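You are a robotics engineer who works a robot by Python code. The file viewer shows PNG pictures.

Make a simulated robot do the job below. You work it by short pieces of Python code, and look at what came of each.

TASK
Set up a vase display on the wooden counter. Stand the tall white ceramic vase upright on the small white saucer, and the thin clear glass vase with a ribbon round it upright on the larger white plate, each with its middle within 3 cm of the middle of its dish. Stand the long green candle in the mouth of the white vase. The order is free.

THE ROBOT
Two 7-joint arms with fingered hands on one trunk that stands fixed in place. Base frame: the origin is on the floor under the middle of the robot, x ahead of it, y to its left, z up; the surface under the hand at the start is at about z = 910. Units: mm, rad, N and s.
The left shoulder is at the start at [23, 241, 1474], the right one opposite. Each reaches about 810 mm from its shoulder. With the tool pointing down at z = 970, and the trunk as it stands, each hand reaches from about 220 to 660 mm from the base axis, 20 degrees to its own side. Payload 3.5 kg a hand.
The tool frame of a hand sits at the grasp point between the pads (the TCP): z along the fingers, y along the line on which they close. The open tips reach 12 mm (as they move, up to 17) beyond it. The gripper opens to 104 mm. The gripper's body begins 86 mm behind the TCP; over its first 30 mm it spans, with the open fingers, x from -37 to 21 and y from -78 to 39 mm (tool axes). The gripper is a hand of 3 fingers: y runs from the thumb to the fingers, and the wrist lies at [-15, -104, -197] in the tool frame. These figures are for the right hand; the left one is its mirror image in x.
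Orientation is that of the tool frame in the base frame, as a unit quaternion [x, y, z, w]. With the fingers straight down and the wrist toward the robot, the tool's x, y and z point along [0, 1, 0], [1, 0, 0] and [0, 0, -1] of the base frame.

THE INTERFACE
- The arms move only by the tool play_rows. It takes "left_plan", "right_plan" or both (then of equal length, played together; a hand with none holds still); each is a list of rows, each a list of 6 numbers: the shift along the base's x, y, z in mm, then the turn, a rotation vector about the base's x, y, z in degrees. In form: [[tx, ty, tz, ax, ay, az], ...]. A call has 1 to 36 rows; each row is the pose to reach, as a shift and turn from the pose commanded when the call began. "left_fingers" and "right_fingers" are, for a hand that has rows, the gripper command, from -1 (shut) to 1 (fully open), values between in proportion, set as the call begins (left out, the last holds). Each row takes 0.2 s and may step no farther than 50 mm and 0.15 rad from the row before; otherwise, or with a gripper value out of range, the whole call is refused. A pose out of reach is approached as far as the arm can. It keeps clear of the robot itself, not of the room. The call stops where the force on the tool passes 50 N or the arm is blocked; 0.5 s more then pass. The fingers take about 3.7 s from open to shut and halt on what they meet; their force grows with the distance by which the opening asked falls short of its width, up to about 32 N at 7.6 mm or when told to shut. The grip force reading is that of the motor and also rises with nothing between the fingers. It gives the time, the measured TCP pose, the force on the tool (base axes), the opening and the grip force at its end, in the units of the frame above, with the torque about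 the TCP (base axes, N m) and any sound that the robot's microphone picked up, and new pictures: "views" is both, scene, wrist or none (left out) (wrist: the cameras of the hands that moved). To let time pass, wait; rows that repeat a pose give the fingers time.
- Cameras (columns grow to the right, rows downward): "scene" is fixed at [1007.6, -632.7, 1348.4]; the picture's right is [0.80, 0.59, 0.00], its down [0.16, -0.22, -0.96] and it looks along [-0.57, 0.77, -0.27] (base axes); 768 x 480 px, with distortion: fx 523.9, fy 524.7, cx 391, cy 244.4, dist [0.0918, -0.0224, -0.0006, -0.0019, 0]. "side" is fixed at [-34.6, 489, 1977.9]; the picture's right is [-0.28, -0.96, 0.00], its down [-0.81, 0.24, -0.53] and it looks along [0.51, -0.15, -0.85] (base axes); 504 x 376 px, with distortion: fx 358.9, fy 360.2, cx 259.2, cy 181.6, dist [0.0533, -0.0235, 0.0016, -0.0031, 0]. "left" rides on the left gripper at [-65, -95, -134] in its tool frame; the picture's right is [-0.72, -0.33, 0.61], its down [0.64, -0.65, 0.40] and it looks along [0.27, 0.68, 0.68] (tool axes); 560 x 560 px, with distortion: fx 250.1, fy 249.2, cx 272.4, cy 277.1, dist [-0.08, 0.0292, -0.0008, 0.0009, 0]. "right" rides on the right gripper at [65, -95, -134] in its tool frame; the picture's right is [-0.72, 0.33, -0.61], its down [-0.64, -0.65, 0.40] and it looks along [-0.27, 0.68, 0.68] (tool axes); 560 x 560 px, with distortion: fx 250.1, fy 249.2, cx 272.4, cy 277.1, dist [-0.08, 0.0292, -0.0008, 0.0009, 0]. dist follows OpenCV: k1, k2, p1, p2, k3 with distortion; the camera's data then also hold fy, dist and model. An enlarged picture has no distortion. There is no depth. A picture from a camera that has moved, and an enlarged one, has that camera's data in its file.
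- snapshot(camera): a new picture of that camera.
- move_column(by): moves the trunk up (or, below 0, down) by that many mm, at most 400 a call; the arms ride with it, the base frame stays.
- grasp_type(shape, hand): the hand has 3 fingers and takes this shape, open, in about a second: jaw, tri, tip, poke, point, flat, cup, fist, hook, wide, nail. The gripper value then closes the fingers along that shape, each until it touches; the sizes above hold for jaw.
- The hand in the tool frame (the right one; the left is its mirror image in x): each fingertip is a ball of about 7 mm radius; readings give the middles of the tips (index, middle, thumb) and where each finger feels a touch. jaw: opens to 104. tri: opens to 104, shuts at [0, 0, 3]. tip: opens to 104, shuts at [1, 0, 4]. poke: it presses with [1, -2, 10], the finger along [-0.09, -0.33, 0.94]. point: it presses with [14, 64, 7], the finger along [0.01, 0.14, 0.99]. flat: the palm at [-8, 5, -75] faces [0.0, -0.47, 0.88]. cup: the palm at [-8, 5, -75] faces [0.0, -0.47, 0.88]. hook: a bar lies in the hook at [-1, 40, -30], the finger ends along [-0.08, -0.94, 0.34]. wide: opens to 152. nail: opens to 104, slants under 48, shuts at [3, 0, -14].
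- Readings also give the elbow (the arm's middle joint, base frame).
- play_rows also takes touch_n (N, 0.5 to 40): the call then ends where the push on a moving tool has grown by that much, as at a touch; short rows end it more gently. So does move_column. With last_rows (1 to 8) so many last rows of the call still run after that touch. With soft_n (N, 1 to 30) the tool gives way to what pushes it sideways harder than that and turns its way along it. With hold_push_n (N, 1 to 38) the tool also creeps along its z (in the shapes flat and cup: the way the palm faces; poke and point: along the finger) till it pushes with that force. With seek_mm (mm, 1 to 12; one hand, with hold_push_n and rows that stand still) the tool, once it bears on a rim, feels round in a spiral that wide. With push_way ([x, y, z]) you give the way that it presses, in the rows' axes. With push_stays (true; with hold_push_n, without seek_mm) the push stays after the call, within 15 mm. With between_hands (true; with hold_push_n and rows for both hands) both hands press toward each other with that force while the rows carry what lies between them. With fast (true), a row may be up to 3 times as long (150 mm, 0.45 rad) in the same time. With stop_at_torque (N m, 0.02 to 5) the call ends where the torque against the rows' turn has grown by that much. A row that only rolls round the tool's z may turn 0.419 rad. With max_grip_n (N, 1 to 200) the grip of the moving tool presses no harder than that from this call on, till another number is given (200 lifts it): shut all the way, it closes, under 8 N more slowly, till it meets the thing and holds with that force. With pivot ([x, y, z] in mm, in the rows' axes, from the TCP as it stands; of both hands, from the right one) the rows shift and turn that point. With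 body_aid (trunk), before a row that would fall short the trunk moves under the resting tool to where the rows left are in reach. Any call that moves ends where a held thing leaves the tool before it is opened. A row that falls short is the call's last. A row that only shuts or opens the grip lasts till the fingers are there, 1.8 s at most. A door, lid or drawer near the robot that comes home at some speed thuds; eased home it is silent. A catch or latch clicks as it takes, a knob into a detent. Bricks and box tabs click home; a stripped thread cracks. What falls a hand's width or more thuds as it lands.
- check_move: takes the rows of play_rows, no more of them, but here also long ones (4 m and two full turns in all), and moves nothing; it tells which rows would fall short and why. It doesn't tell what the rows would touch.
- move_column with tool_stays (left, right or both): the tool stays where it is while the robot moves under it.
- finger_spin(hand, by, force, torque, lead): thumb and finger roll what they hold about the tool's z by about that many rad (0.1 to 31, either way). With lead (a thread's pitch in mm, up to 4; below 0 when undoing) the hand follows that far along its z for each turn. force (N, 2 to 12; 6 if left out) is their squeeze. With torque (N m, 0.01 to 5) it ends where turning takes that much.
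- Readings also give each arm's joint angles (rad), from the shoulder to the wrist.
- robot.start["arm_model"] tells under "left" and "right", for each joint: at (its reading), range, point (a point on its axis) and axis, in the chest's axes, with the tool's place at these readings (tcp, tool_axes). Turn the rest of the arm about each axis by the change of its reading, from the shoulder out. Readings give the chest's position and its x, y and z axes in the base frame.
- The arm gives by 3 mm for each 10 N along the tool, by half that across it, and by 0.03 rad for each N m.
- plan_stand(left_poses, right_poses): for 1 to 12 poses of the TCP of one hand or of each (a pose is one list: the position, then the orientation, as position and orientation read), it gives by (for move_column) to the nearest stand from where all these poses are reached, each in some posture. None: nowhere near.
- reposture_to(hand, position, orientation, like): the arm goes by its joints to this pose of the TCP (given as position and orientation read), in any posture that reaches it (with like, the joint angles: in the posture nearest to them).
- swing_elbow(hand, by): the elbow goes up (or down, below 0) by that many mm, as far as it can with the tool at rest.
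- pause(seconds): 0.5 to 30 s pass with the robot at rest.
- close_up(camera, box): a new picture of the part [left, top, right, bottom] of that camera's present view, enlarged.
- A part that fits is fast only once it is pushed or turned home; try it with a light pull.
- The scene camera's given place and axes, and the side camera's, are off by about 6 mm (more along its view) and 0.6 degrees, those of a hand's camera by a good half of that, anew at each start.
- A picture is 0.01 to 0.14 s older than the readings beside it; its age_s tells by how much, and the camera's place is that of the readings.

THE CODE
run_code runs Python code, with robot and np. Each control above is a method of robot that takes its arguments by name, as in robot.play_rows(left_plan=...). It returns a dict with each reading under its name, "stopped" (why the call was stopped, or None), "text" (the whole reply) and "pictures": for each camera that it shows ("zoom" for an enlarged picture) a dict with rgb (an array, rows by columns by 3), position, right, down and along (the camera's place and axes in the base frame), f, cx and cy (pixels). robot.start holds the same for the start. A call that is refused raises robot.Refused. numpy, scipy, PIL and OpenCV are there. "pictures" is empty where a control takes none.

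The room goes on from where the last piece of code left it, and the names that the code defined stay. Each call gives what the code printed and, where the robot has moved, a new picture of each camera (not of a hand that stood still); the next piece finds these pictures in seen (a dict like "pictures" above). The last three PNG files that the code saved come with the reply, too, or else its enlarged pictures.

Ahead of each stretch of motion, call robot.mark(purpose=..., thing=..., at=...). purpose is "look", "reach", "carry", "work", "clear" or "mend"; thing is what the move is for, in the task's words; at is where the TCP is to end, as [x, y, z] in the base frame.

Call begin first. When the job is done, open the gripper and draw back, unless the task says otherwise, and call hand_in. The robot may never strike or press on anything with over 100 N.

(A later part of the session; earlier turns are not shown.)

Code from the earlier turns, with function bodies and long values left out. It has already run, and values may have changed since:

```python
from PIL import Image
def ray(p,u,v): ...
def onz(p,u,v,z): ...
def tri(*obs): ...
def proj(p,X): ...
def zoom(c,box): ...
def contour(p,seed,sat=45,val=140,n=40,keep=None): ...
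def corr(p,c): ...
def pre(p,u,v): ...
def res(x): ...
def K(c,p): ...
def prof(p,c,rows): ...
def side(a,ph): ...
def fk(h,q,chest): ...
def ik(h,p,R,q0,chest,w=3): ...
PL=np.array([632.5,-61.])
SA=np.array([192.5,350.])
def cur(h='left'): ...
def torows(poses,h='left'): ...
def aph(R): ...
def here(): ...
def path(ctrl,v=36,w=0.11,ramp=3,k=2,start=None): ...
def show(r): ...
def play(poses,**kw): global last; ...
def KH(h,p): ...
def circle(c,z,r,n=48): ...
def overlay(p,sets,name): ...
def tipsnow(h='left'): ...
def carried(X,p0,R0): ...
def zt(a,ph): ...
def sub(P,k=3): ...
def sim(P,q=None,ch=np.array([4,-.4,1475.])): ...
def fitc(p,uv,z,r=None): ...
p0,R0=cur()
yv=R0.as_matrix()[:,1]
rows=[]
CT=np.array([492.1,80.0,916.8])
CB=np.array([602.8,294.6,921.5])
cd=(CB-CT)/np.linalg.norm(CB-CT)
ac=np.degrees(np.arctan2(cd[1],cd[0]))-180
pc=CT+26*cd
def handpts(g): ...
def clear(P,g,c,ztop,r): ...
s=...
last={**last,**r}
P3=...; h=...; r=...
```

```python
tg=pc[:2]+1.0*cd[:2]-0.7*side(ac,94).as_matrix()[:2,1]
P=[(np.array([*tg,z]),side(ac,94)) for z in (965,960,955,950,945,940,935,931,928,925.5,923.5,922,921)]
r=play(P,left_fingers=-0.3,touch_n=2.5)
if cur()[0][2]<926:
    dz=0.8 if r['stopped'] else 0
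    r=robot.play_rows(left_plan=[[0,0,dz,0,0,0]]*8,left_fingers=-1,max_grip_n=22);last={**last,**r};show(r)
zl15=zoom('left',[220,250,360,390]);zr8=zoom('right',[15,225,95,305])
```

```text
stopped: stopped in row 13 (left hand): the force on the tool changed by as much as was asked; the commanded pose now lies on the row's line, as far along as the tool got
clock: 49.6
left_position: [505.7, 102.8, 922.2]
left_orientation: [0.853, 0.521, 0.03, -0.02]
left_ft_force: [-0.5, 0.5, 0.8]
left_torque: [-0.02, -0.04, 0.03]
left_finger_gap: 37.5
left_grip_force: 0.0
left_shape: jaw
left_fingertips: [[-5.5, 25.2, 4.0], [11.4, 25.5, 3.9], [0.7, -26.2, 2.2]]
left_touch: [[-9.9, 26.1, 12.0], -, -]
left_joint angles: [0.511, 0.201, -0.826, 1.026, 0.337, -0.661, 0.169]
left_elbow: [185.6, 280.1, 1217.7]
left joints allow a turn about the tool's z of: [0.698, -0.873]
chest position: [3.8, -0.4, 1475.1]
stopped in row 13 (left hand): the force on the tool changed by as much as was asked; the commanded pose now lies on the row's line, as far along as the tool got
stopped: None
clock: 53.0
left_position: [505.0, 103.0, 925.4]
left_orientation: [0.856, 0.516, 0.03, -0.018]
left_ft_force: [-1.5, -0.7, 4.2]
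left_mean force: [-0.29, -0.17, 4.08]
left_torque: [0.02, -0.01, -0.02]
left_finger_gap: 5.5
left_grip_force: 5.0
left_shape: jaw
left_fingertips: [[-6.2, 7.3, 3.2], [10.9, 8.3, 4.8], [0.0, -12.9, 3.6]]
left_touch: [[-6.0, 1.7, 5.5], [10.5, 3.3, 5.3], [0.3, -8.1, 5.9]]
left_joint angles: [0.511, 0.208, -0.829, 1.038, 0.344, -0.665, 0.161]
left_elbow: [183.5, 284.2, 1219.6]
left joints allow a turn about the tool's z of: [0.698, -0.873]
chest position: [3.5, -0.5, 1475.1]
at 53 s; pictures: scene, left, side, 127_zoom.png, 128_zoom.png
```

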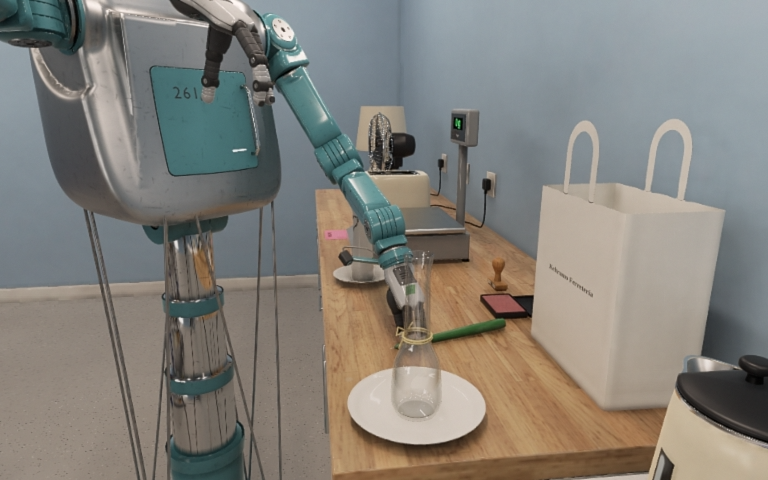

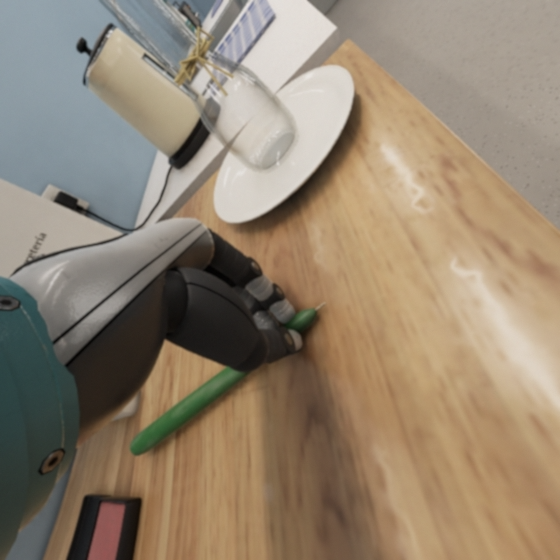

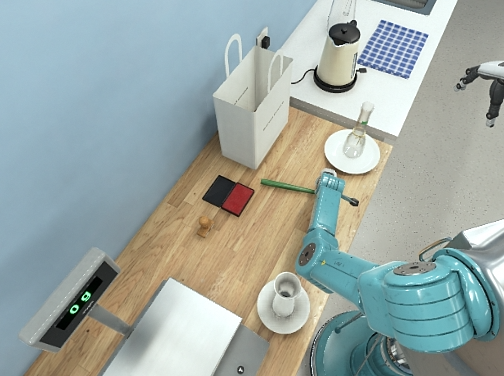

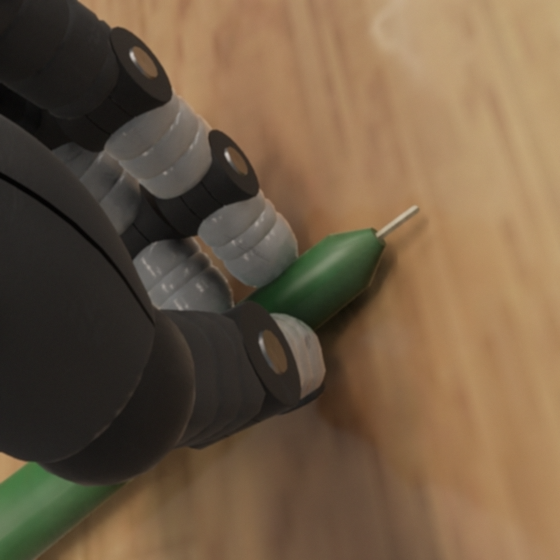

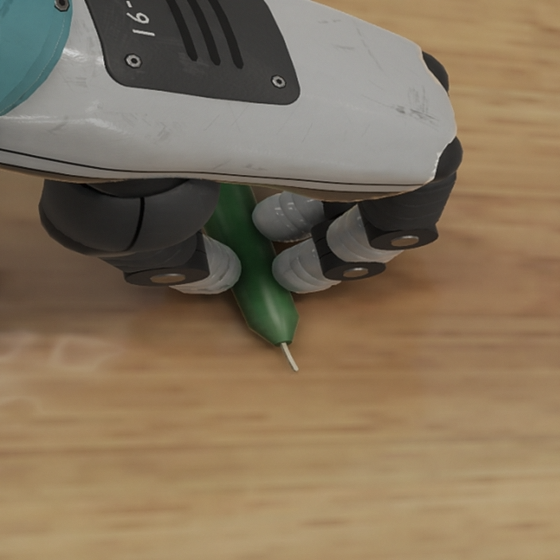

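```python
robot.mark(purpose='mend',thing='long green candle',at=[float(tg[0]),float(tg[1]),921.5])
p0,R0=cur();yv=R0.as_matrix()[:,1];print(here())
sh=-2.0*yv
rows=[[float(v) for v in (sh[0]*f,sh[1]*f,dz,*(-3.5*f*yv))] for f,dz in [(0,0),(.3,0),(.7,-1),(1,-2),(1,-2.6)]]
r=robot.play_rows(left_plan=rows,left_fingers=-0.55);last={**last,**r};show(r)
r=robot.play_rows(left_plan=[[0]*6]*3,hold_push_n=4);last={**last,**r};show(r)
```

```text
[ 505.     103.     925.4   -117.837   94.009]
stopped: None
clock: 55.0
left_position: [503.3, 106.7, 923.3]
left_orientation: [0.856, 0.518, 0.004, -0.004]
left_ft_force: [-0.3, -1.0, 2.8]
left_torque: [-0.02, 0.0, 0.01]
left_finger_gap: 23.6
left_grip_force: 0.1
left_shape: jaw
left_fingertips: [[-6.6, 18.7, 4.2], [10.5, 19.3, 4.0], [-0.1, -19.6, 2.6]]
left_touch: [[-9.7, 20.3, 12.3], -, [-2.3, -23.7, 11.6]]
left_joint angles: [0.52, 0.227, -0.831, 1.018, 0.464, -0.637, 0.101]
left_elbow: [185.5, 288.7, 1224.6]
left joints allow a turn about the tool's z of: [0.698, -1.047]
chest position: [3.9, -0.5, 1475.1]
stopped: None
clock: 55.8
left_position: [503.3, 106.6, 923.2]
left_orientation: [0.856, 0.518, 0.004, -0.004]
left_ft_force: [-0.3, 0.6, 4.8]
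left_mean force: [-0.08, 0.1, 4.14]
left_torque: [0.02, 0.04, -0.01]
left_finger_gap: 23.6
left_grip_force: 0.1
left_shape: jaw
left_fingertips: [[-4.8, 18.9, 4.4], [10.5, 19.3, 4.0], [-0.1, -19.6, 2.6]]
left_touch: [[-9.2, 20.0, 12.8], -, [-2.8, -23.8, 11.4]]
left_joint angles: [0.522, 0.225, -0.831, 1.014, 0.468, -0.637, 0.098]
left_elbow: [184.6, 287.9, 1226.9]
left joints allow a turn about the tool's z of: [0.698, -1.047]
chest position: [3.5, -0.4, 1475.1]
at 56 s; pictures: scene, left, side
```

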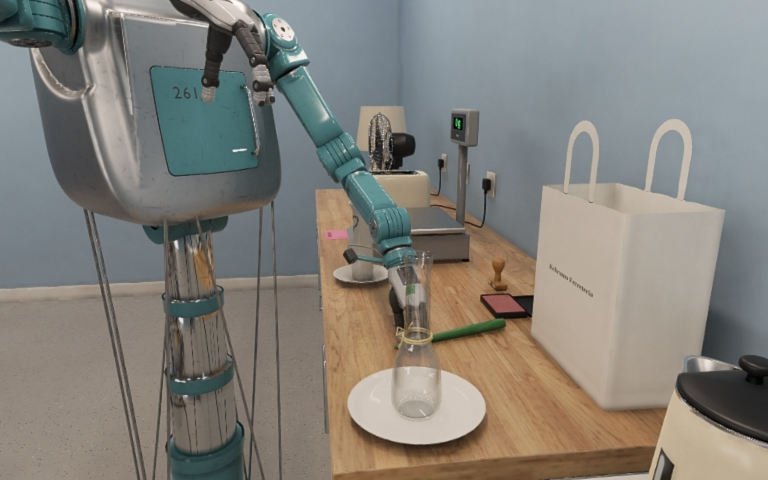

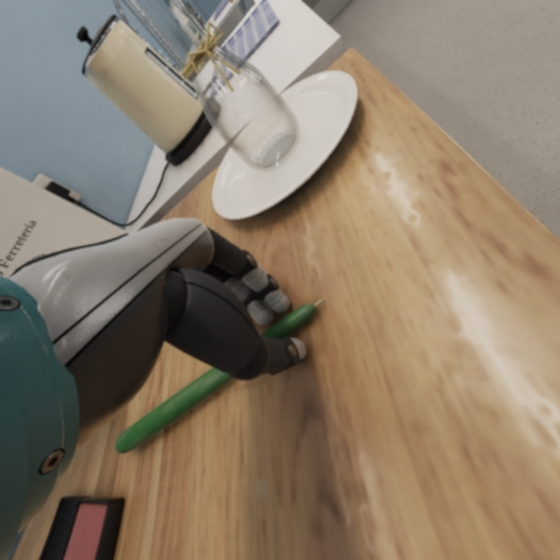

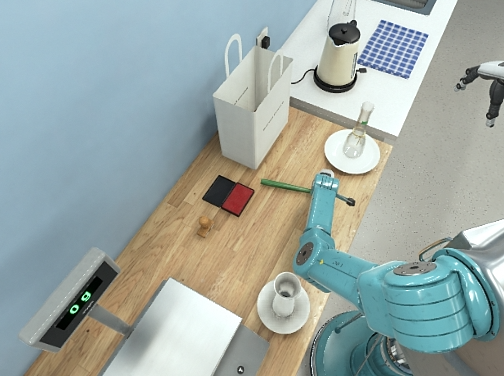

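```python
r=robot.play_rows(left_plan=[[0]*6]*8,left_fingers=-1,max_grip_n=22,hold_push_n=4);last={**last,**r};show(r)
zl15=zoom('left',[220,250,360,390]);zr8=zoom('right',[15,225,95,305]);zs17=zoom('scene',[370,305,450,355])
```

```text
stopped: None
clock: 59.6
left_position: [504.1, 107.4, 922.4]
left_orientation: [0.856, 0.517, 0.006, -0.004]
left_ft_force: [0.4, 1.6, 4.1]
left_mean force: [0.06, -0.13, 4.27]
left_torque: [0.03, 0.0, 0.05]
left_finger_gap: 4.2
left_grip_force: 21.4
left_shape: jaw
left_fingertips: [[-10.0, 8.4, 4.1], [9.7, 9.8, 3.2], [-0.1, -10.9, 3.6]]
left_touch: [[-8.3, 3.8, 4.3], [11.4, 4.5, 4.5], [-0.5, -6.1, 4.4]]
left_joint angles: [0.522, 0.225, -0.829, 1.014, 0.464, -0.635, 0.099]
left_elbow: [184.6, 287.9, 1226.9]
left joints allow a turn about the tool's z of: [0.698, -1.047]
chest position: [3.8, -0.1, 1475.1]
at 60 s; pictures: scene, left, side, 134_zoom.png, 135_zoom.png, 136_zoom.png
```

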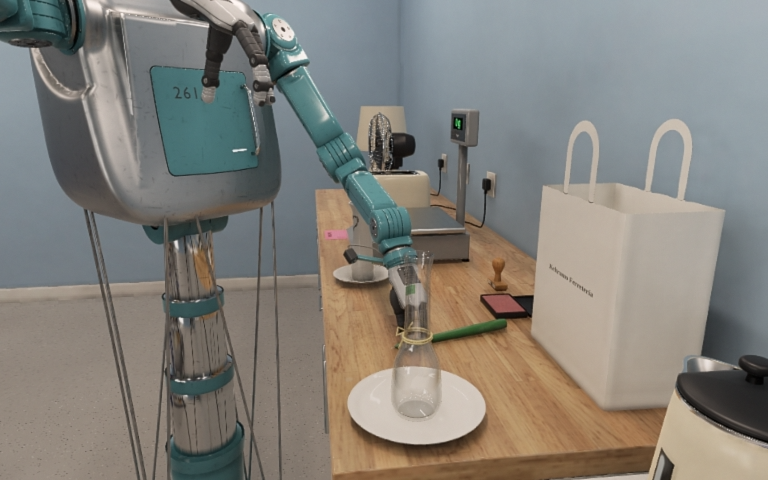

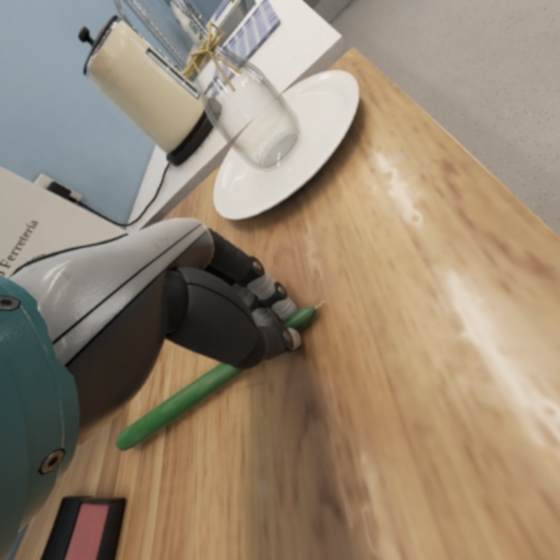

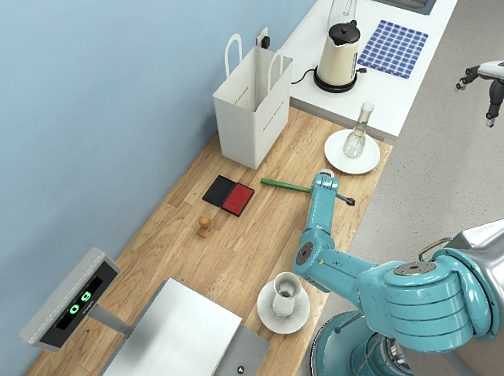

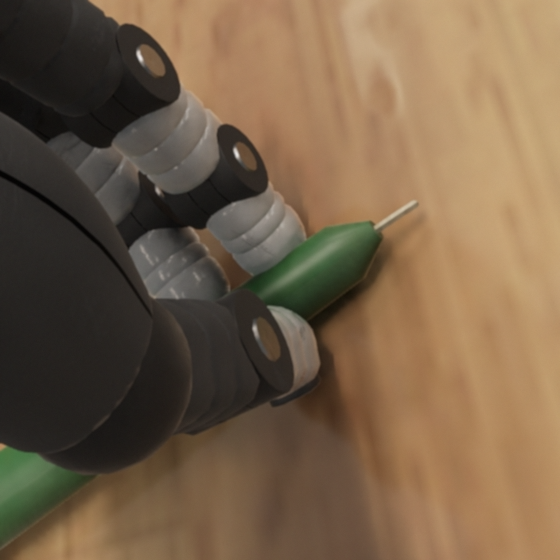

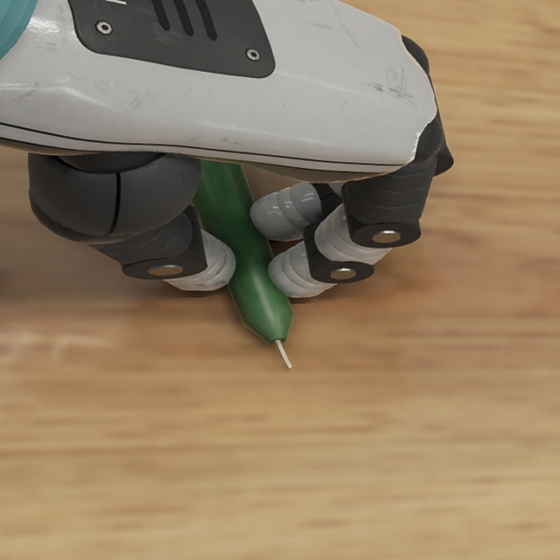

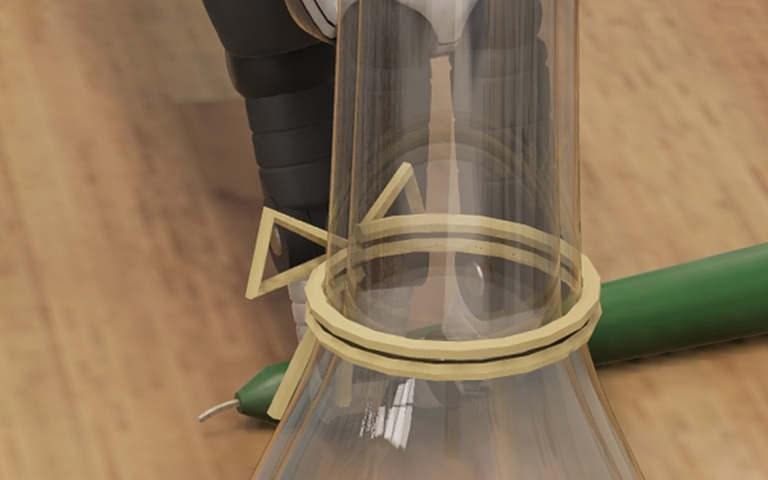

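```python
h=here();print(h);c_p,c_R=cur();ai=-85
ctrl=[]
for th in (6,15,25,35,45,55,65):
    t=np.radians(th);ctrl.append([h[0],h[1],911+3+th*0.15+212.5*np.sin(t)+11*np.cos(t),h[3],h[4]-th])
ctrl+=[[490,125,1190,-114,6],[380,235,1372,-100,0],[*SA,1372,ai,0],[*SA,1355,ai,0]]
P4=path(ctrl,v=34,w=0.1,ramp=3)
print(len(P4))
B=np.array([R.apply([212.5,0,3.5])+p for p,R in P4]);print(np.c_[B,np.linalg.norm(B[:,:2]-SA,axis=1),[aph(R)[1] for p,R in P4]].round())
c=robot.check_move(left_plan=torows(sub(P4,2)+[([*SA,z],side(ai,0)) for z in (1280,1200,1130)]))['text'].split('\n')[0];print(c)
if c.startswith('every') and len(P4)<=36:
    robot.mark(purpose='carry',thing='long green candle',at=[192.5,350.,1136.])
    r=play(P4)
    pp,RR=cur();cl=[RR.apply(np.linspace([-29,-1,5.7],[212.5,-1,3.5],25))+pp,circle(SA,1111,32.5)]
    zl16=zoom('left',[130,280,410,560]);overlay(KH('left',zl16),cl,'a.png')
    zs18=zoom('scene',[290,75,440,225]);overlay(K('scene',zs18),cl,'b.png')
    zd9=zoom('side',[235,220,355,340]);overlay(K('side',zd9),cl,'c.png')
```

```text
[ 504.1    107.4    922.4   -117.738   90.825]
31
[[ 603.  295.  923.  414.   89.]
 [ 603.  295.  924.  414.   87.]
 [ 602.  293.  925.  413.   82.]
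 [ 600.  290.  926.  412.   77.]
 [ 597.  284.  927.  410.   71.]
 [ 593.  277.  927.  407.   66.]
 [ 589.  269.  927.  405.   60.]
 [ 583.  258.  927.  402.   54.]
 [ 577.  247.  928.  398.   49.]
 [ 570.  233.  928.  395.   43.]
 [ 563.  219.  928.  393.   37.]
 [ 555.  204.  928.  391.   32.]
 [ 545.  189.  931.  387.   26.]
 [ 532.  176.  940.  382.   21.]
 [ 519.  164.  953.  376.   15.]
 [ 500.  158.  975.  363.   10.]
 [ 482.  161. 1001.  345.    7.]
 [ 464.  169. 1027.  326.    5.]
 [ 448.  180. 1053.  307.    4.]
 [ 431.  192. 1078.  286.    3.]
 [ 412.  206. 1101.  263.    2.]
 [ 391.  220. 1121.  237.    1.]
 [ 368.  236. 1138.  209.    1.]
 [ 343.  253. 1150.  179.    0.]
 [ 316.  270. 1157.  147.    0.]
 [ 288.  288. 1159.  114.    0.]
 [ 260.  305. 1159.   81.   -0.]
 [ 231.  323. 1157.   47.   -0.]
 [ 210.  336. 1154.   23.   -0.]
 [ 197.  344. 1149.    7.   -0.]
 [ 193.  347. 1142.    4.   -0.]]
every row is in reach
stopped: stopped in row 15 (left hand): the held thing left the tool; the commanded pose is now the measured one
clock: 63.1
left_position: [498.3, 110.8, 1139.0]
left_orientation: [0.698, 0.431, -0.487, 0.301]
left_ft_force: [0.2, 0.7, 0.3]
left_torque: [-0.03, -0.03, 0.01]
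left_finger_gap: 0.4
left_grip_force: 2.7
left_shape: jaw
left_fingertips: [[-7.4, 3.2, 3.5], [12.2, 5.3, 3.8], [0.6, -3.1, 2.7]]
left_joint angles: [0.654, 0.326, -0.37, 0.85, 1.801, -1.285, -0.293]
left_elbow: [218.4, 325.2, 1263.6]
left joints allow a turn about the tool's z of: [0.175, -1.745]
chest position: [4.2, -0.6, 1475.1]
stopped in row 15 (left hand): the held thing left the tool; the commanded pose is now the measured one
at 63 s; pictures: scene, left, side, a.png, b.png, c.png
```

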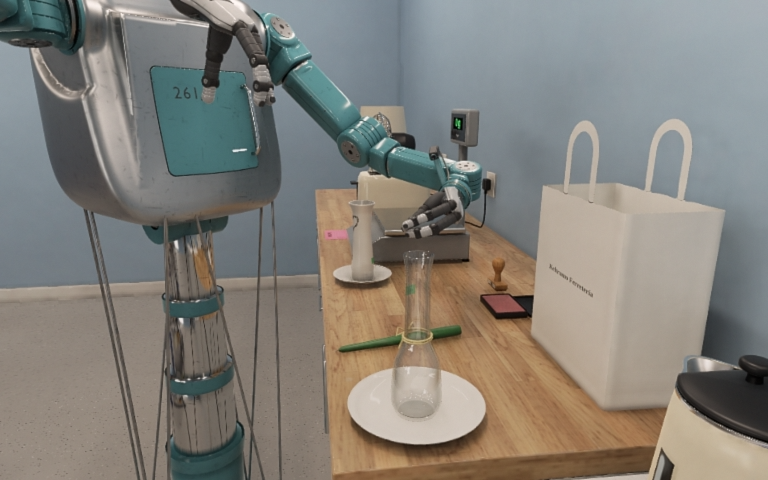

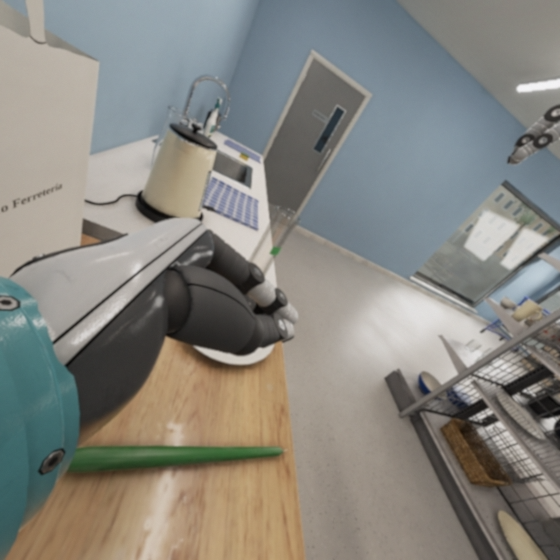

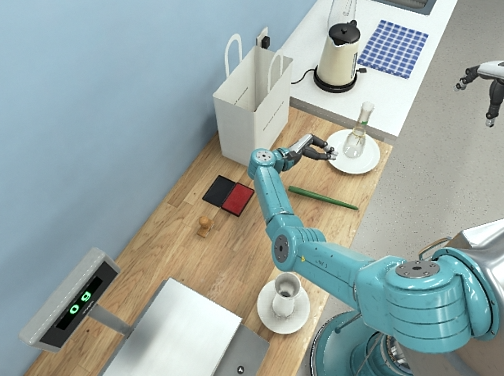

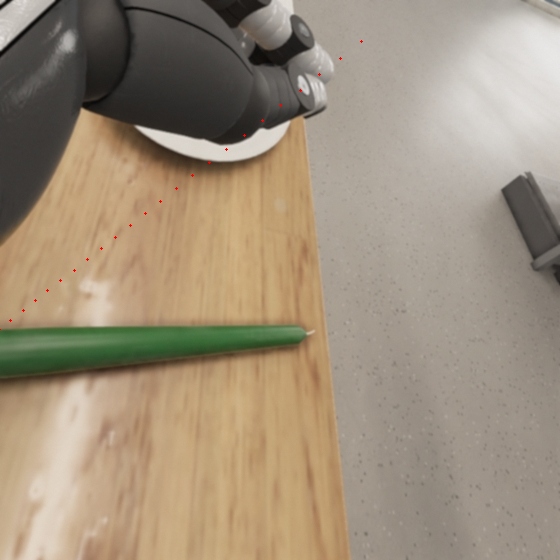

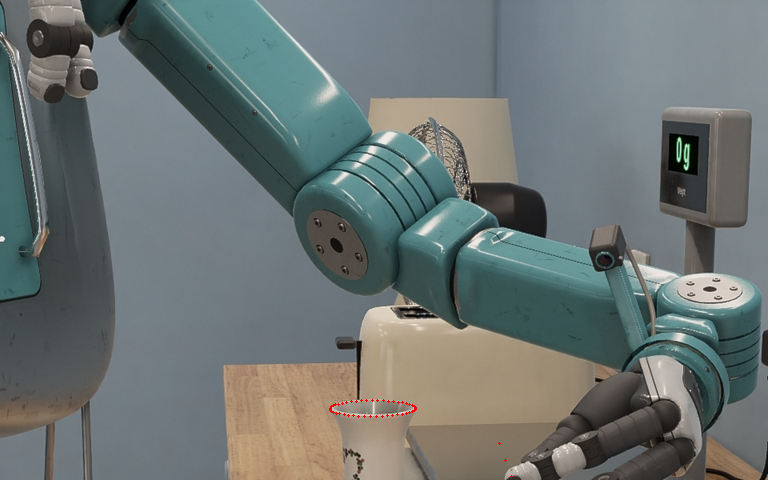

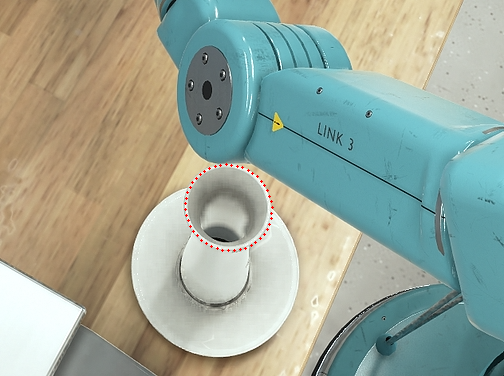

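```python
zd10=zoom('side',[258,264,316,308])
zd11=zoom('side',[275,165,375,235])
zr9=zoom('right',[0,200,150,350])
print(here())
```

```text
[ 498.3    110.8   1139.    -116.595   20.178]
at 63 s; pictures: 144_zoom.png, 145_zoom.png, 146_zoom.png
```

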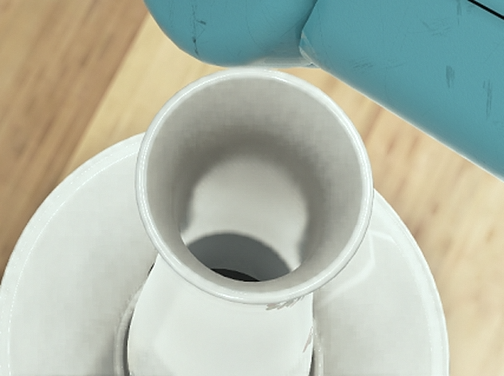

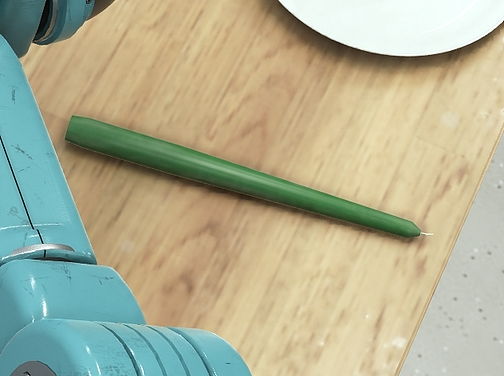

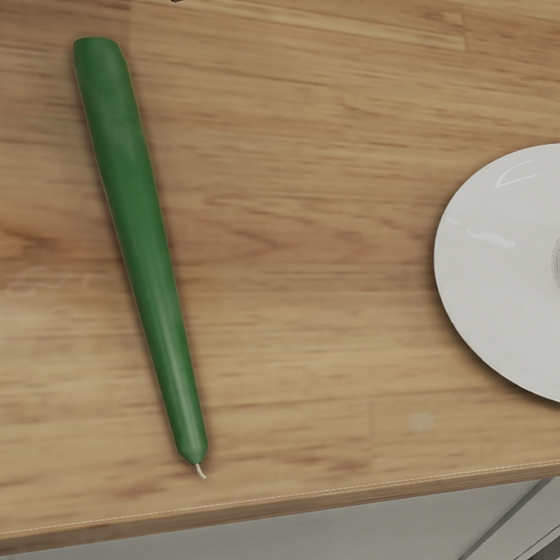

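```python
p=K('side',zd10)
V,_=fitc(p,[(136,185),(255,66),(374,190),(250,304),(165,107),(345,110),(340,266)],1110.5);print(V,_)
for name,uv in [('grey',[(186,246),(205,235),(228,232),(255,238),(275,251),(290,270)]),('black',[(209,268),(225,268),(242,272),(257,280)])]:
    for z in (1060,1040,1020,1000,980,960,940,920):
        X=np.array([onz(p,u,v,z)[:2] for u,v in uv]);print(name,z,np.linalg.norm(X-V[:2],axis=1).round(1))
Image.fromarray(zd10['rgb'][200:320,160:320]).resize((960,720),Image.BICUBIC).save('a.png')
a_=K('side',zd11);b_=KH('right',zr9)
print(onz(a_,420,233,916),onz(b_,197,463,916),onz(KH('left',zl16),306,334,916))
print(onz(a_,68,128,921.5),onz(b_,94,44,921.5))
print('edge',onz(b_,0,531,910),onz(b_,560,456,910))
```

```text
[193.296 350.353  32.705] 0.77
grey 1060 [17.2 11.2  4.5  3.6 10.3 16.8]
grey 1040 [15.8 11.1  6.7  6.4 10.6 15.7]
grey 1020 [16.3 13.7 11.6 11.6 13.6 16.5]
grey 1000 [18.5 17.8 17.  17.2 17.9 19.1]
grey 980 [22.  22.5 22.6 22.8 22.9 22.8]
grey 960 [26.2 27.7 28.3 28.5 28.1 27.1]
grey 940 [30.9 33.  34.  34.2 33.5 31.9]
grey 920 [35.8 38.4 39.6 39.9 38.9 36.9]
black 1060 [14.4 11.5 11.2 13.8]
black 1040 [10.2  6.4  5.8  9.5]
black 1020 [7.8 3.1 2.1 7.1]
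black 1000 [8.9 6.3 6.  8.4]
black 980 [12.5 11.4 11.3 12.3]
black 960 [17.2 16.7 16.8 17.1]
black 940 [22.2 22.2 22.2 22.2]
black 920 [27.4 27.7 27.7 27.5]
[414.436  11.804 916.   ] [416.19   14.699 916.   ] [411.863  11.371 916.   ]
[554.053 208.592 921.5  ] [557.049 214.374 921.5  ]
edge [355.839  46.55  910.   ] [ 522.674 -118.329  910.   ]
at 63 s; pictures: a.png
```

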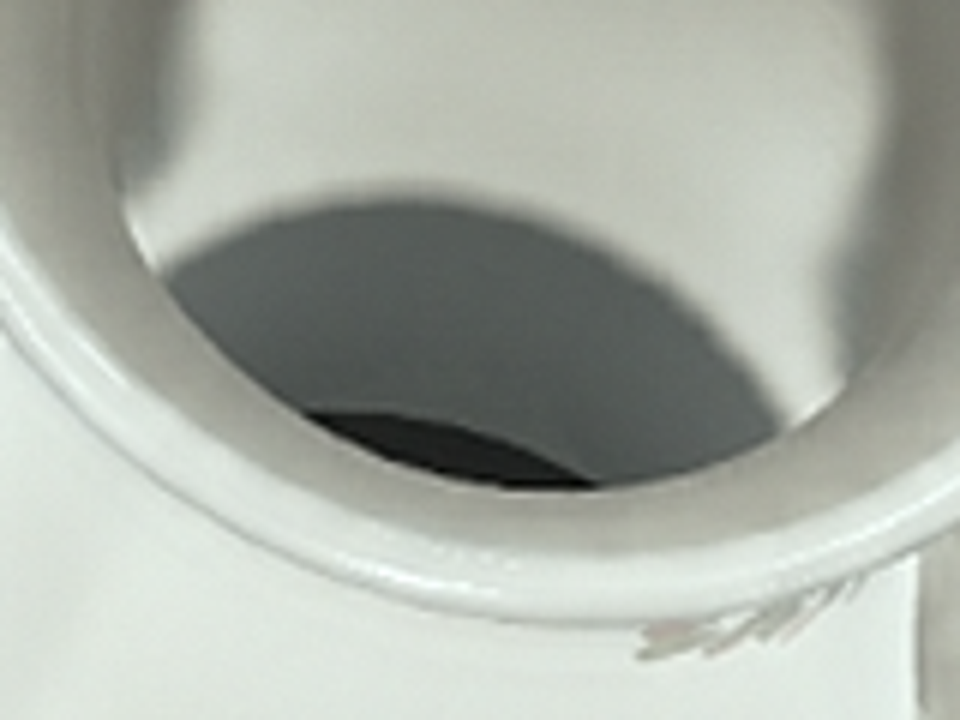

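```python
CT=np.array([414.0,12.5,916.5]);CB=np.array([554.5,209.5,921.5]);cd=(CB-CT)/np.linalg.norm(CB-CT);print(np.linalg.norm(CB-CT))
from scipy.ndimage import map_coordinates
def widths(p):
    im=p['rgb'].astype(float);g=(im[...,1]-im[...,0])
    out=[]
    for s in (20,32,60,75,85,100,120,150,180,210,230):
        X=CT+s*cd;v=X-p['position'];n=np.cross(cd,v);n/=np.linalg.norm(n)
        if n[0]<0:n=-n
        t=np.arange(-20,20,.05);uv=proj(p,X+t[:,None]*n);val=map_coordinates(g,[uv[:,1],uv[:,0]],order=1)
        m=t[val>-2]
        out.append((s,round(m.max()-m.min(),1),round((m.max()+m.min())/2,1)))
    return np.array(out).T
print(widths(a_));print(widths(b_))
```

```text
242.02117675939022
[[ 20.   32.   60.   75.   85.  100.  120.  150.  180.  210.  230. ]
 [ 12.5  13.3  14.7  15.4  15.8  16.7  17.8  19.5  20.9  20.8  20.9]
 [  1.    0.9   1.1   1.1   1.    1.1   1.    1.    0.9   0.9   0.9]]
[[ 20.   32.   60.   75.   85.  100.  120.  150.  180.  210.  230. ]
 [ 12.   12.7  14.2  15.   15.5  16.3  17.3  19.   20.4  20.4  20.6]
 [  0.3   0.3   0.3   0.3   0.2   0.3   0.3   0.2   0.1   0.1   0. ]]
at 63 s; pictures: none, as the robot has not moved
```

```python
ac=np.degrees(np.arctan2(cd[1],cd[0]))-180;pc=CT+88*cd;print(ac,pc)
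P5=path([[pc[0]+5,pc[1]+4,1010,ac,90],[pc[0],pc[1],975,ac,90],[pc[0],pc[1],927,ac,90]],v=22,w=0.11,ramp=3)
print(len(P5),clear(P5,30,PL,1152,37).min())
c=robot.check_move(left_plan=torows(P5))['text'].split('\n')[0];print(c)
if c.startswith('every'):
    robot.mark(purpose='mend',thing='long green candle',at=[float(pc[0]),float(pc[1]),922.])
    r=play(P5,left_fingers=-0.42)
    cl=[np.linspace(CT,CB,25),circle(pc,918,2,8)]
    zl17=zoom('left',[220,250,400,430]);overlay(KH('left',zl17),cl,'a.png')
    zr10=zoom('right',[0,230,110,340]);overlay(KH('right',zr10),cl+[tipsnow()],'b.png')
```

```text
-125.496388503292 [465.086  84.13  918.318]
18 138.0
every row is in reach
stopped: None
clock: 67.1
left_position: [464.9, 83.5, 928.3]
left_orientation: [0.889, 0.458, -0.002, 0.001]
left_ft_force: [-0.3, -0.9, 0.2]
left_torque: [-0.02, 0.0, 0.01]
left_finger_gap: 30.8
left_grip_force: 0.0
left_shape: jaw
left_fingertips: [[-5.4, 22.1, 4.4], [10.1, 21.5, 4.1], [0.3, -22.6, 3.4]]
left_joint angles: [0.463, 0.286, -0.881, 1.19, 0.52, -0.679, 0.037]
left_elbow: [168.6, 302.5, 1215.9]
left joints allow a turn about the tool's z of: [0.873, -1.047]
chest position: [3.9, -0.4, 1475.1]
at 67 s; pictures: scene, left, side, a.png, b.png
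```

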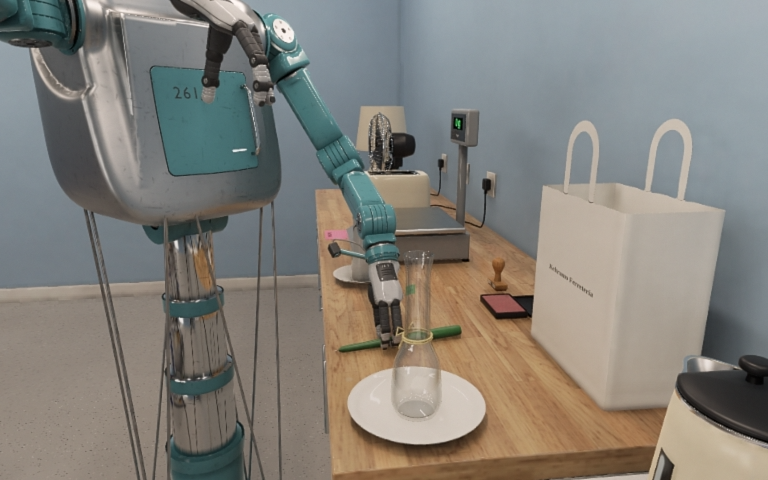

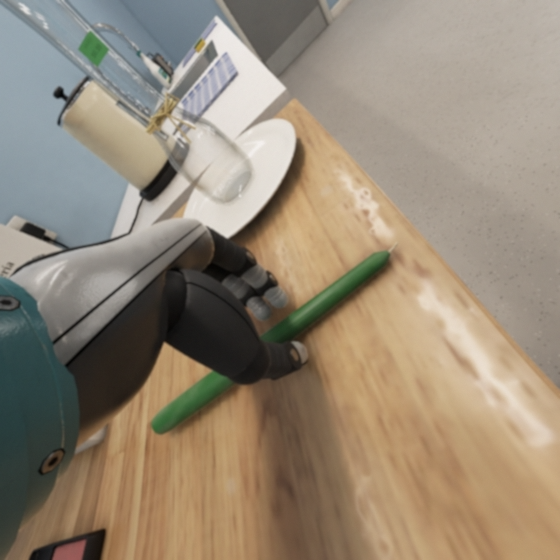

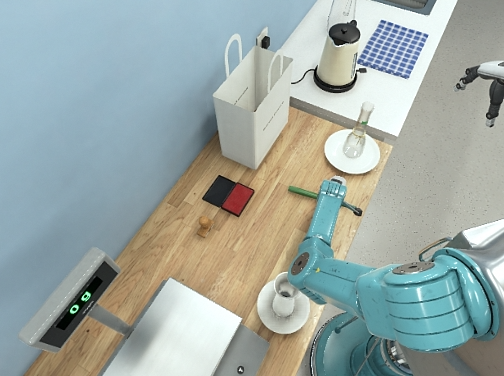

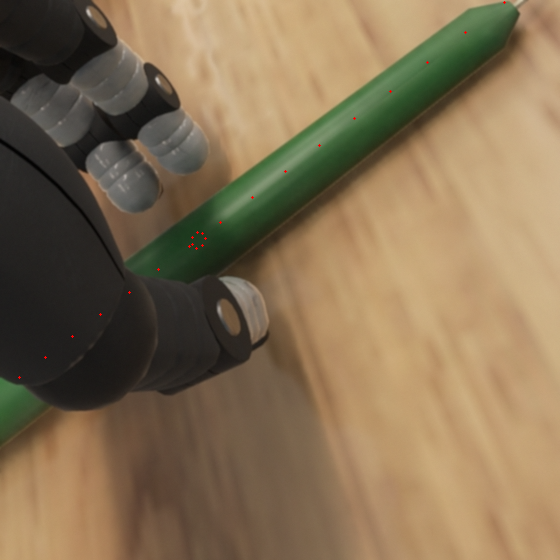

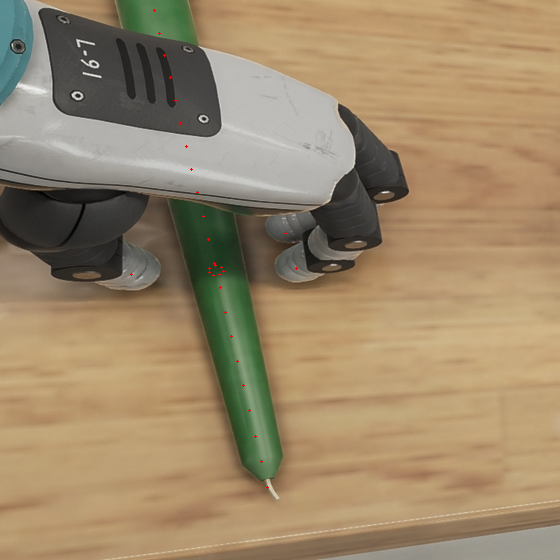

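```python
r=robot.play_rows(left_plan=[[0]*6]*5,hold_push_n=5);last={**last,**r};show(r)
r=robot.play_rows(left_plan=[[0]*6]*5,left_fingers=-1,max_grip_n=10,hold_push_n=5);last={**last,**r};show(r)
zl18=zoom('left',[220,230,400,410]);zr11=zoom('right',[0,230,110,340])
```

```text
stopped: None
clock: 68.3
left_position: [465.9, 84.9, 922.7]
left_orientation: [0.889, 0.458, 0.0, 0.001]
left_ft_force: [-1.3, 0.7, 5.2]
left_mean force: [-0.49, 0.5, 1.64]
left_torque: [0.02, 0.1, -0.01]
left_finger_gap: 31.2
left_grip_force: 0.2
left_shape: jaw
left_fingertips: [[-5.8, 21.0, 3.5], [10.1, 21.5, 4.1], [0.1, -23.5, 2.5]]
left_touch: [[-9.7, 21.9, 12.0], -, [-3.2, -27.1, 11.4]]
left_joint angles: [0.466, 0.276, -0.885, 1.155, 0.529, -0.654, 0.023]
left_elbow: [172.6, 303.3, 1216.2]
left joints allow a turn about the tool's z of: [0.873, -0.873]
chest position: [2.2, 0.1, 1476.2]
stopped: None
clock: 70.8
left_position: [465.2, 84.1, 922.3]
left_orientation: [0.889, 0.458, 0.0, 0.002]
left_ft_force: [-0.8, 0.8, 5.7]
left_mean force: [-0.83, 0.39, 4.88]
left_torque: [-0.04, 0.05, 0.03]
left_finger_gap: 9.3
left_grip_force: 9.9
left_shape: jaw
left_fingertips: [[-5.5, 9.3, 3.7], [11.0, 11.2, 3.2], [0.1, -16.2, 2.7]]
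left_touch: [[-6.7, 6.2, 5.6], [12.2, 5.2, 2.7], [0.2, -12.7, 4.8]]
left_joint angles: [0.464, 0.276, -0.885, 1.157, 0.529, -0.654, 0.024]
left_elbow: [172.6, 303.3, 1216.2]
left joints allow a turn about the tool's z of: [0.873, -0.873]
chest position: [2.5, 0.1, 1476.1]
at 71 s; pictures: scene, left, side, 154_zoom.png, 155_zoom.png
```

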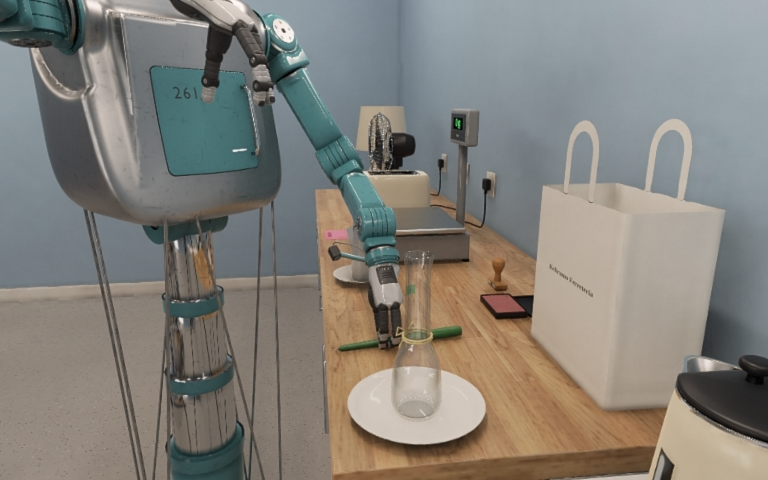

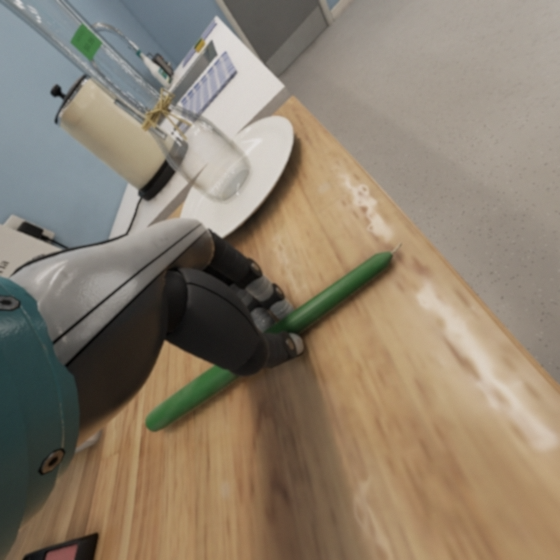

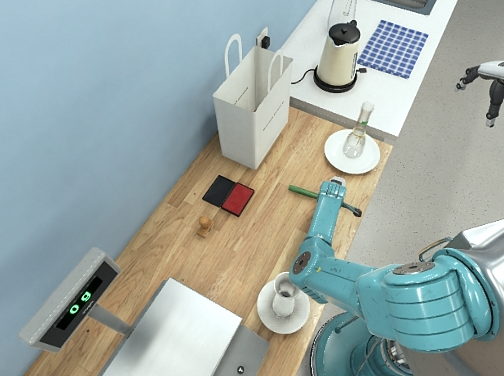

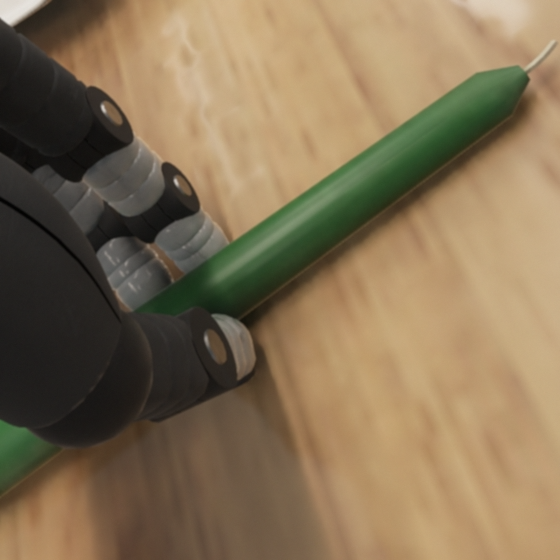

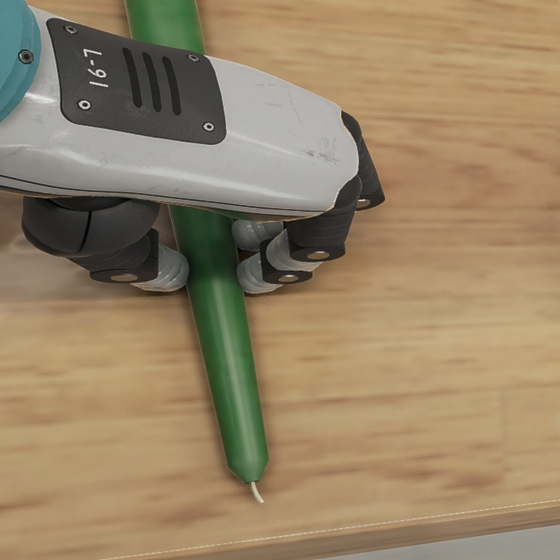

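```python
c_p,c_R=cur();h=here();pv_t=np.array([154.5,-2,11.5]);pv=c_R.apply(pv_t)+c_p;print(pv)
def pivot_pose(th,lift=1.5):
    a=h[3]+25*min(1,th/65)**1.3;R=side(a,h[4]-th);return [*(pv+[0,0,lift]-R.apply(pv_t)),a,h[4]-th]
Q=[pivot_pose(t) for t in (1.5,4.5,9,14,19,24,28,30)]
P6=[(np.array(q[:3]),side(q[3],q[4])) for q in Q]
ai=-85
ctrl=[pivot_pose(t) for t in (38,46,54,62,70)]+[[500,170,1130,-98,5],[385,250,1312,-92,0],[*V[:2],1310,ai,0],[*V[:2],1292,ai,0]]
P7=path(ctrl,start=Q[-1],v=34,w=0.1,ramp=3)
B=np.array([R.apply([154.5,-2,1.5])+p for p,R in P7]);print(len(P7));print(np.c_[B,np.linalg.norm(B[:,:2]-SA,axis=1),[aph(R)[1] for p,R in P7]].round())
c=robot.check_move(left_plan=torows(sub(P6+P7,2)+[([*SA,z],side(ai,0)) for z in (1200,1130)]))['text'].split('\n')[0];print(c)
def axis_px(p):
    im=p['rgb'].astype(float);m=((im[...,1]-im[...,0])>12)&((im[...,1]-im[...,2])>12)
    out=[]
    for u in (270,350,440):
        v=np.nonzero(m[:,u])[0];out.append((v.min(),v.max()) if len(v) else None)
    return out,np.nonzero(m.any(0))[0].max()
print(axis_px(zl18))
if c.startswith('every'):
    robot.mark(purpose='carry',thing='long green candle',at=[193.,353.,1136.])
    r=play(P6)
    zl19=zoom('left',[220,230,400,410]);print(axis_px(zl19))
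```

```text
[553.281 211.022 910.51 ]
26
[[ 556.  216.  920.  387.   59.]
 [ 556.  217.  920.  387.   56.]
 [ 556.  217.  920.  387.   52.]
 [ 556.  218.  919.  386.   47.]
 [ 555.  218.  918.  386.   42.]
 [ 555.  219.  918.  386.   36.]
 [ 555.  220.  917.  385.   31.]
 [ 555.  220.  916.  385.   26.]
 [ 551.  218.  919.  382.   20.]
 [ 535.  207.  936.  371.   15.]
 [ 514.  196.  960.  357.   10.]
 [ 495.  195.  986.  340.    7.]
 [ 476.  199. 1013.  321.    5.]
 [ 458.  206. 1040.  302.    3.]
 [ 441.  215. 1066.  283.    3.]
 [ 422.  226. 1092.  261.    2.]
 [ 401.  238. 1114.  237.    1.]
 [ 377.  251. 1133.  209.    1.]
 [ 350.  266. 1146.  178.    0.]
 [ 321.  281. 1154.  146.    0.]
 [ 291.  296. 1156.  112.    0.]
 [ 261.  312. 1156.   79.   -0.]
 [ 232.  328. 1154.   45.    0.]
 [ 209.  339. 1150.   20.   -0.]
 [ 195.  347. 1144.    5.   -0.]
 [ 191.  349. 1138.    2.   -0.]]
left hand would fall short: row 8 (row 8: the arm is stretched; short by 4.0 mm and 0.017 rad; another posture of the arm reaches the last pose; with body_aid the robot looks for a place from which the rows are in reach)
([(np.int64(217), np.int64(280)), (np.int64(161), np.int64(226)), (np.int64(99), np.int64(160))], np.int64(526))
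at 71 s; pictures: scene, side
```

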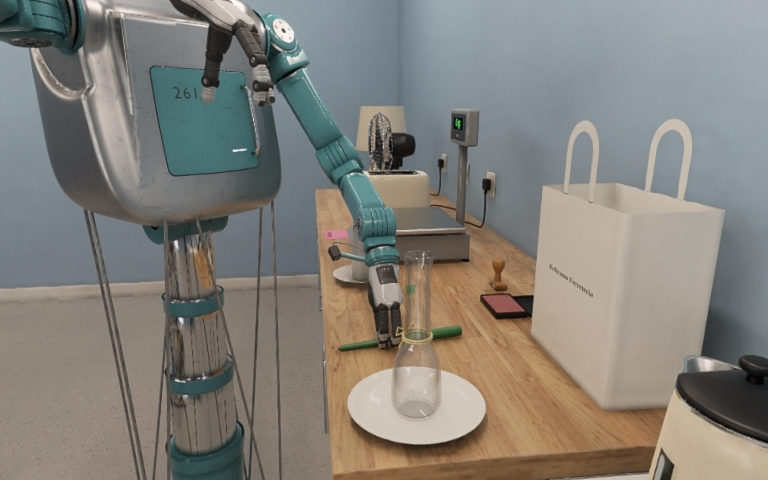

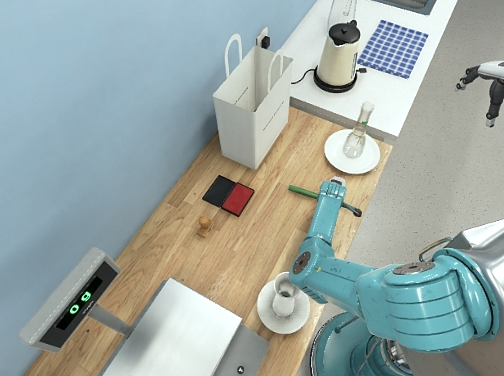

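```python
def pivot_pose(th,lift=1.5):
    a=h[3]+38*(th/70)**1.4;R=side(a,h[4]-th);d=12*max(0,(th-40)/30)**2
    return [*(pv+[-d,0,lift]-R.apply(pv_t)),a,h[4]-th]
Q=[pivot_pose(t) for t in (1.5,4.5,9,14,19,24,28,30)]
P6=[(np.array(q[:3]),side(q[3],q[4])) for q in Q]
ctrl=[pivot_pose(t) for t in (38,46,54,62,70)]+[[515,185,1125,-85,6],[390,255,1312,-85,0],[*V[:2],1310,ai,0],[*V[:2],1292,ai,0]]
P7=path(ctrl,start=Q[-1],v=34,w=0.1,ramp=3)
def bagclear(P):
    H=handpts(12);o=[]
    for p,R in P:
        X=R.apply(H[:,:3])+p;n=(X[:,0]+X[:,1])*.7071;t=(X[:,1]-X[:,0])*.7071
        o.append((np.hypot(np.maximum(0,672-n),np.maximum(0,t+258))-H[:,3]).min())
    return np.round(o)
print(bagclear(P7))
c=robot.check_move(left_plan=torows(P6[1::2]+P7+[([*SA,z],side(ai,0)) for z in (1200,1130)]))['text'].split('\n')[0];print(c)
if c.startswith('every'):
    robot.mark(purpose='carry',thing='long green candle',at=[193.,353.,1136.])
    r=play(P6)
    zl19=zoom('left',[220,230,400,410]);print(axis_px(zl19))
    zs19=zoom('scene',[340,270,480,360])
```

```text
[153. 146. 137. 126. 116. 104.  94.  87.  85.  88.  98. 112. 126. 140. 154. 170. 189. 211. 236. 265. 295. 327. 359. 392. 416. 431. 436.]
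every row is in reach
stopped: None
clock: 72.9
left_position: [502.9, 93.3, 997.1]
left_orientation: [0.811, 0.525, -0.219, 0.14]
left_ft_force: [0.3, -1.0, -0.9]
left_torque: [0.0, -0.02, -0.02]
left_finger_gap: 9.2
left_grip_force: 10.6
left_shape: jaw
left_fingertips: [[-5.5, 9.3, 3.7], [10.9, 10.6, 4.3], [0.1, -16.2, 2.7]]
left_touch: [[-6.1, 5.4, 3.7], [11.4, 6.7, 3.2], [0.1, -9.9, 3.2]]
left_joint angles: [0.574, 0.325, -0.688, 1.031, 1.25, -0.787, -0.206]
left_elbow: [195.9, 318.5, 1238.8]
left joints allow a turn about the tool's z of: [0.524, -1.92]
chest position: [2.1, -1.1, 1475.1]
([(np.int64(214), np.int64(288)), (np.int64(157), np.int64(228)), (np.int64(93), np.int64(161))], np.int64(524))
at 73 s; pictures: scene, left, side, 161_zoom.png, 162_zoom.png
```

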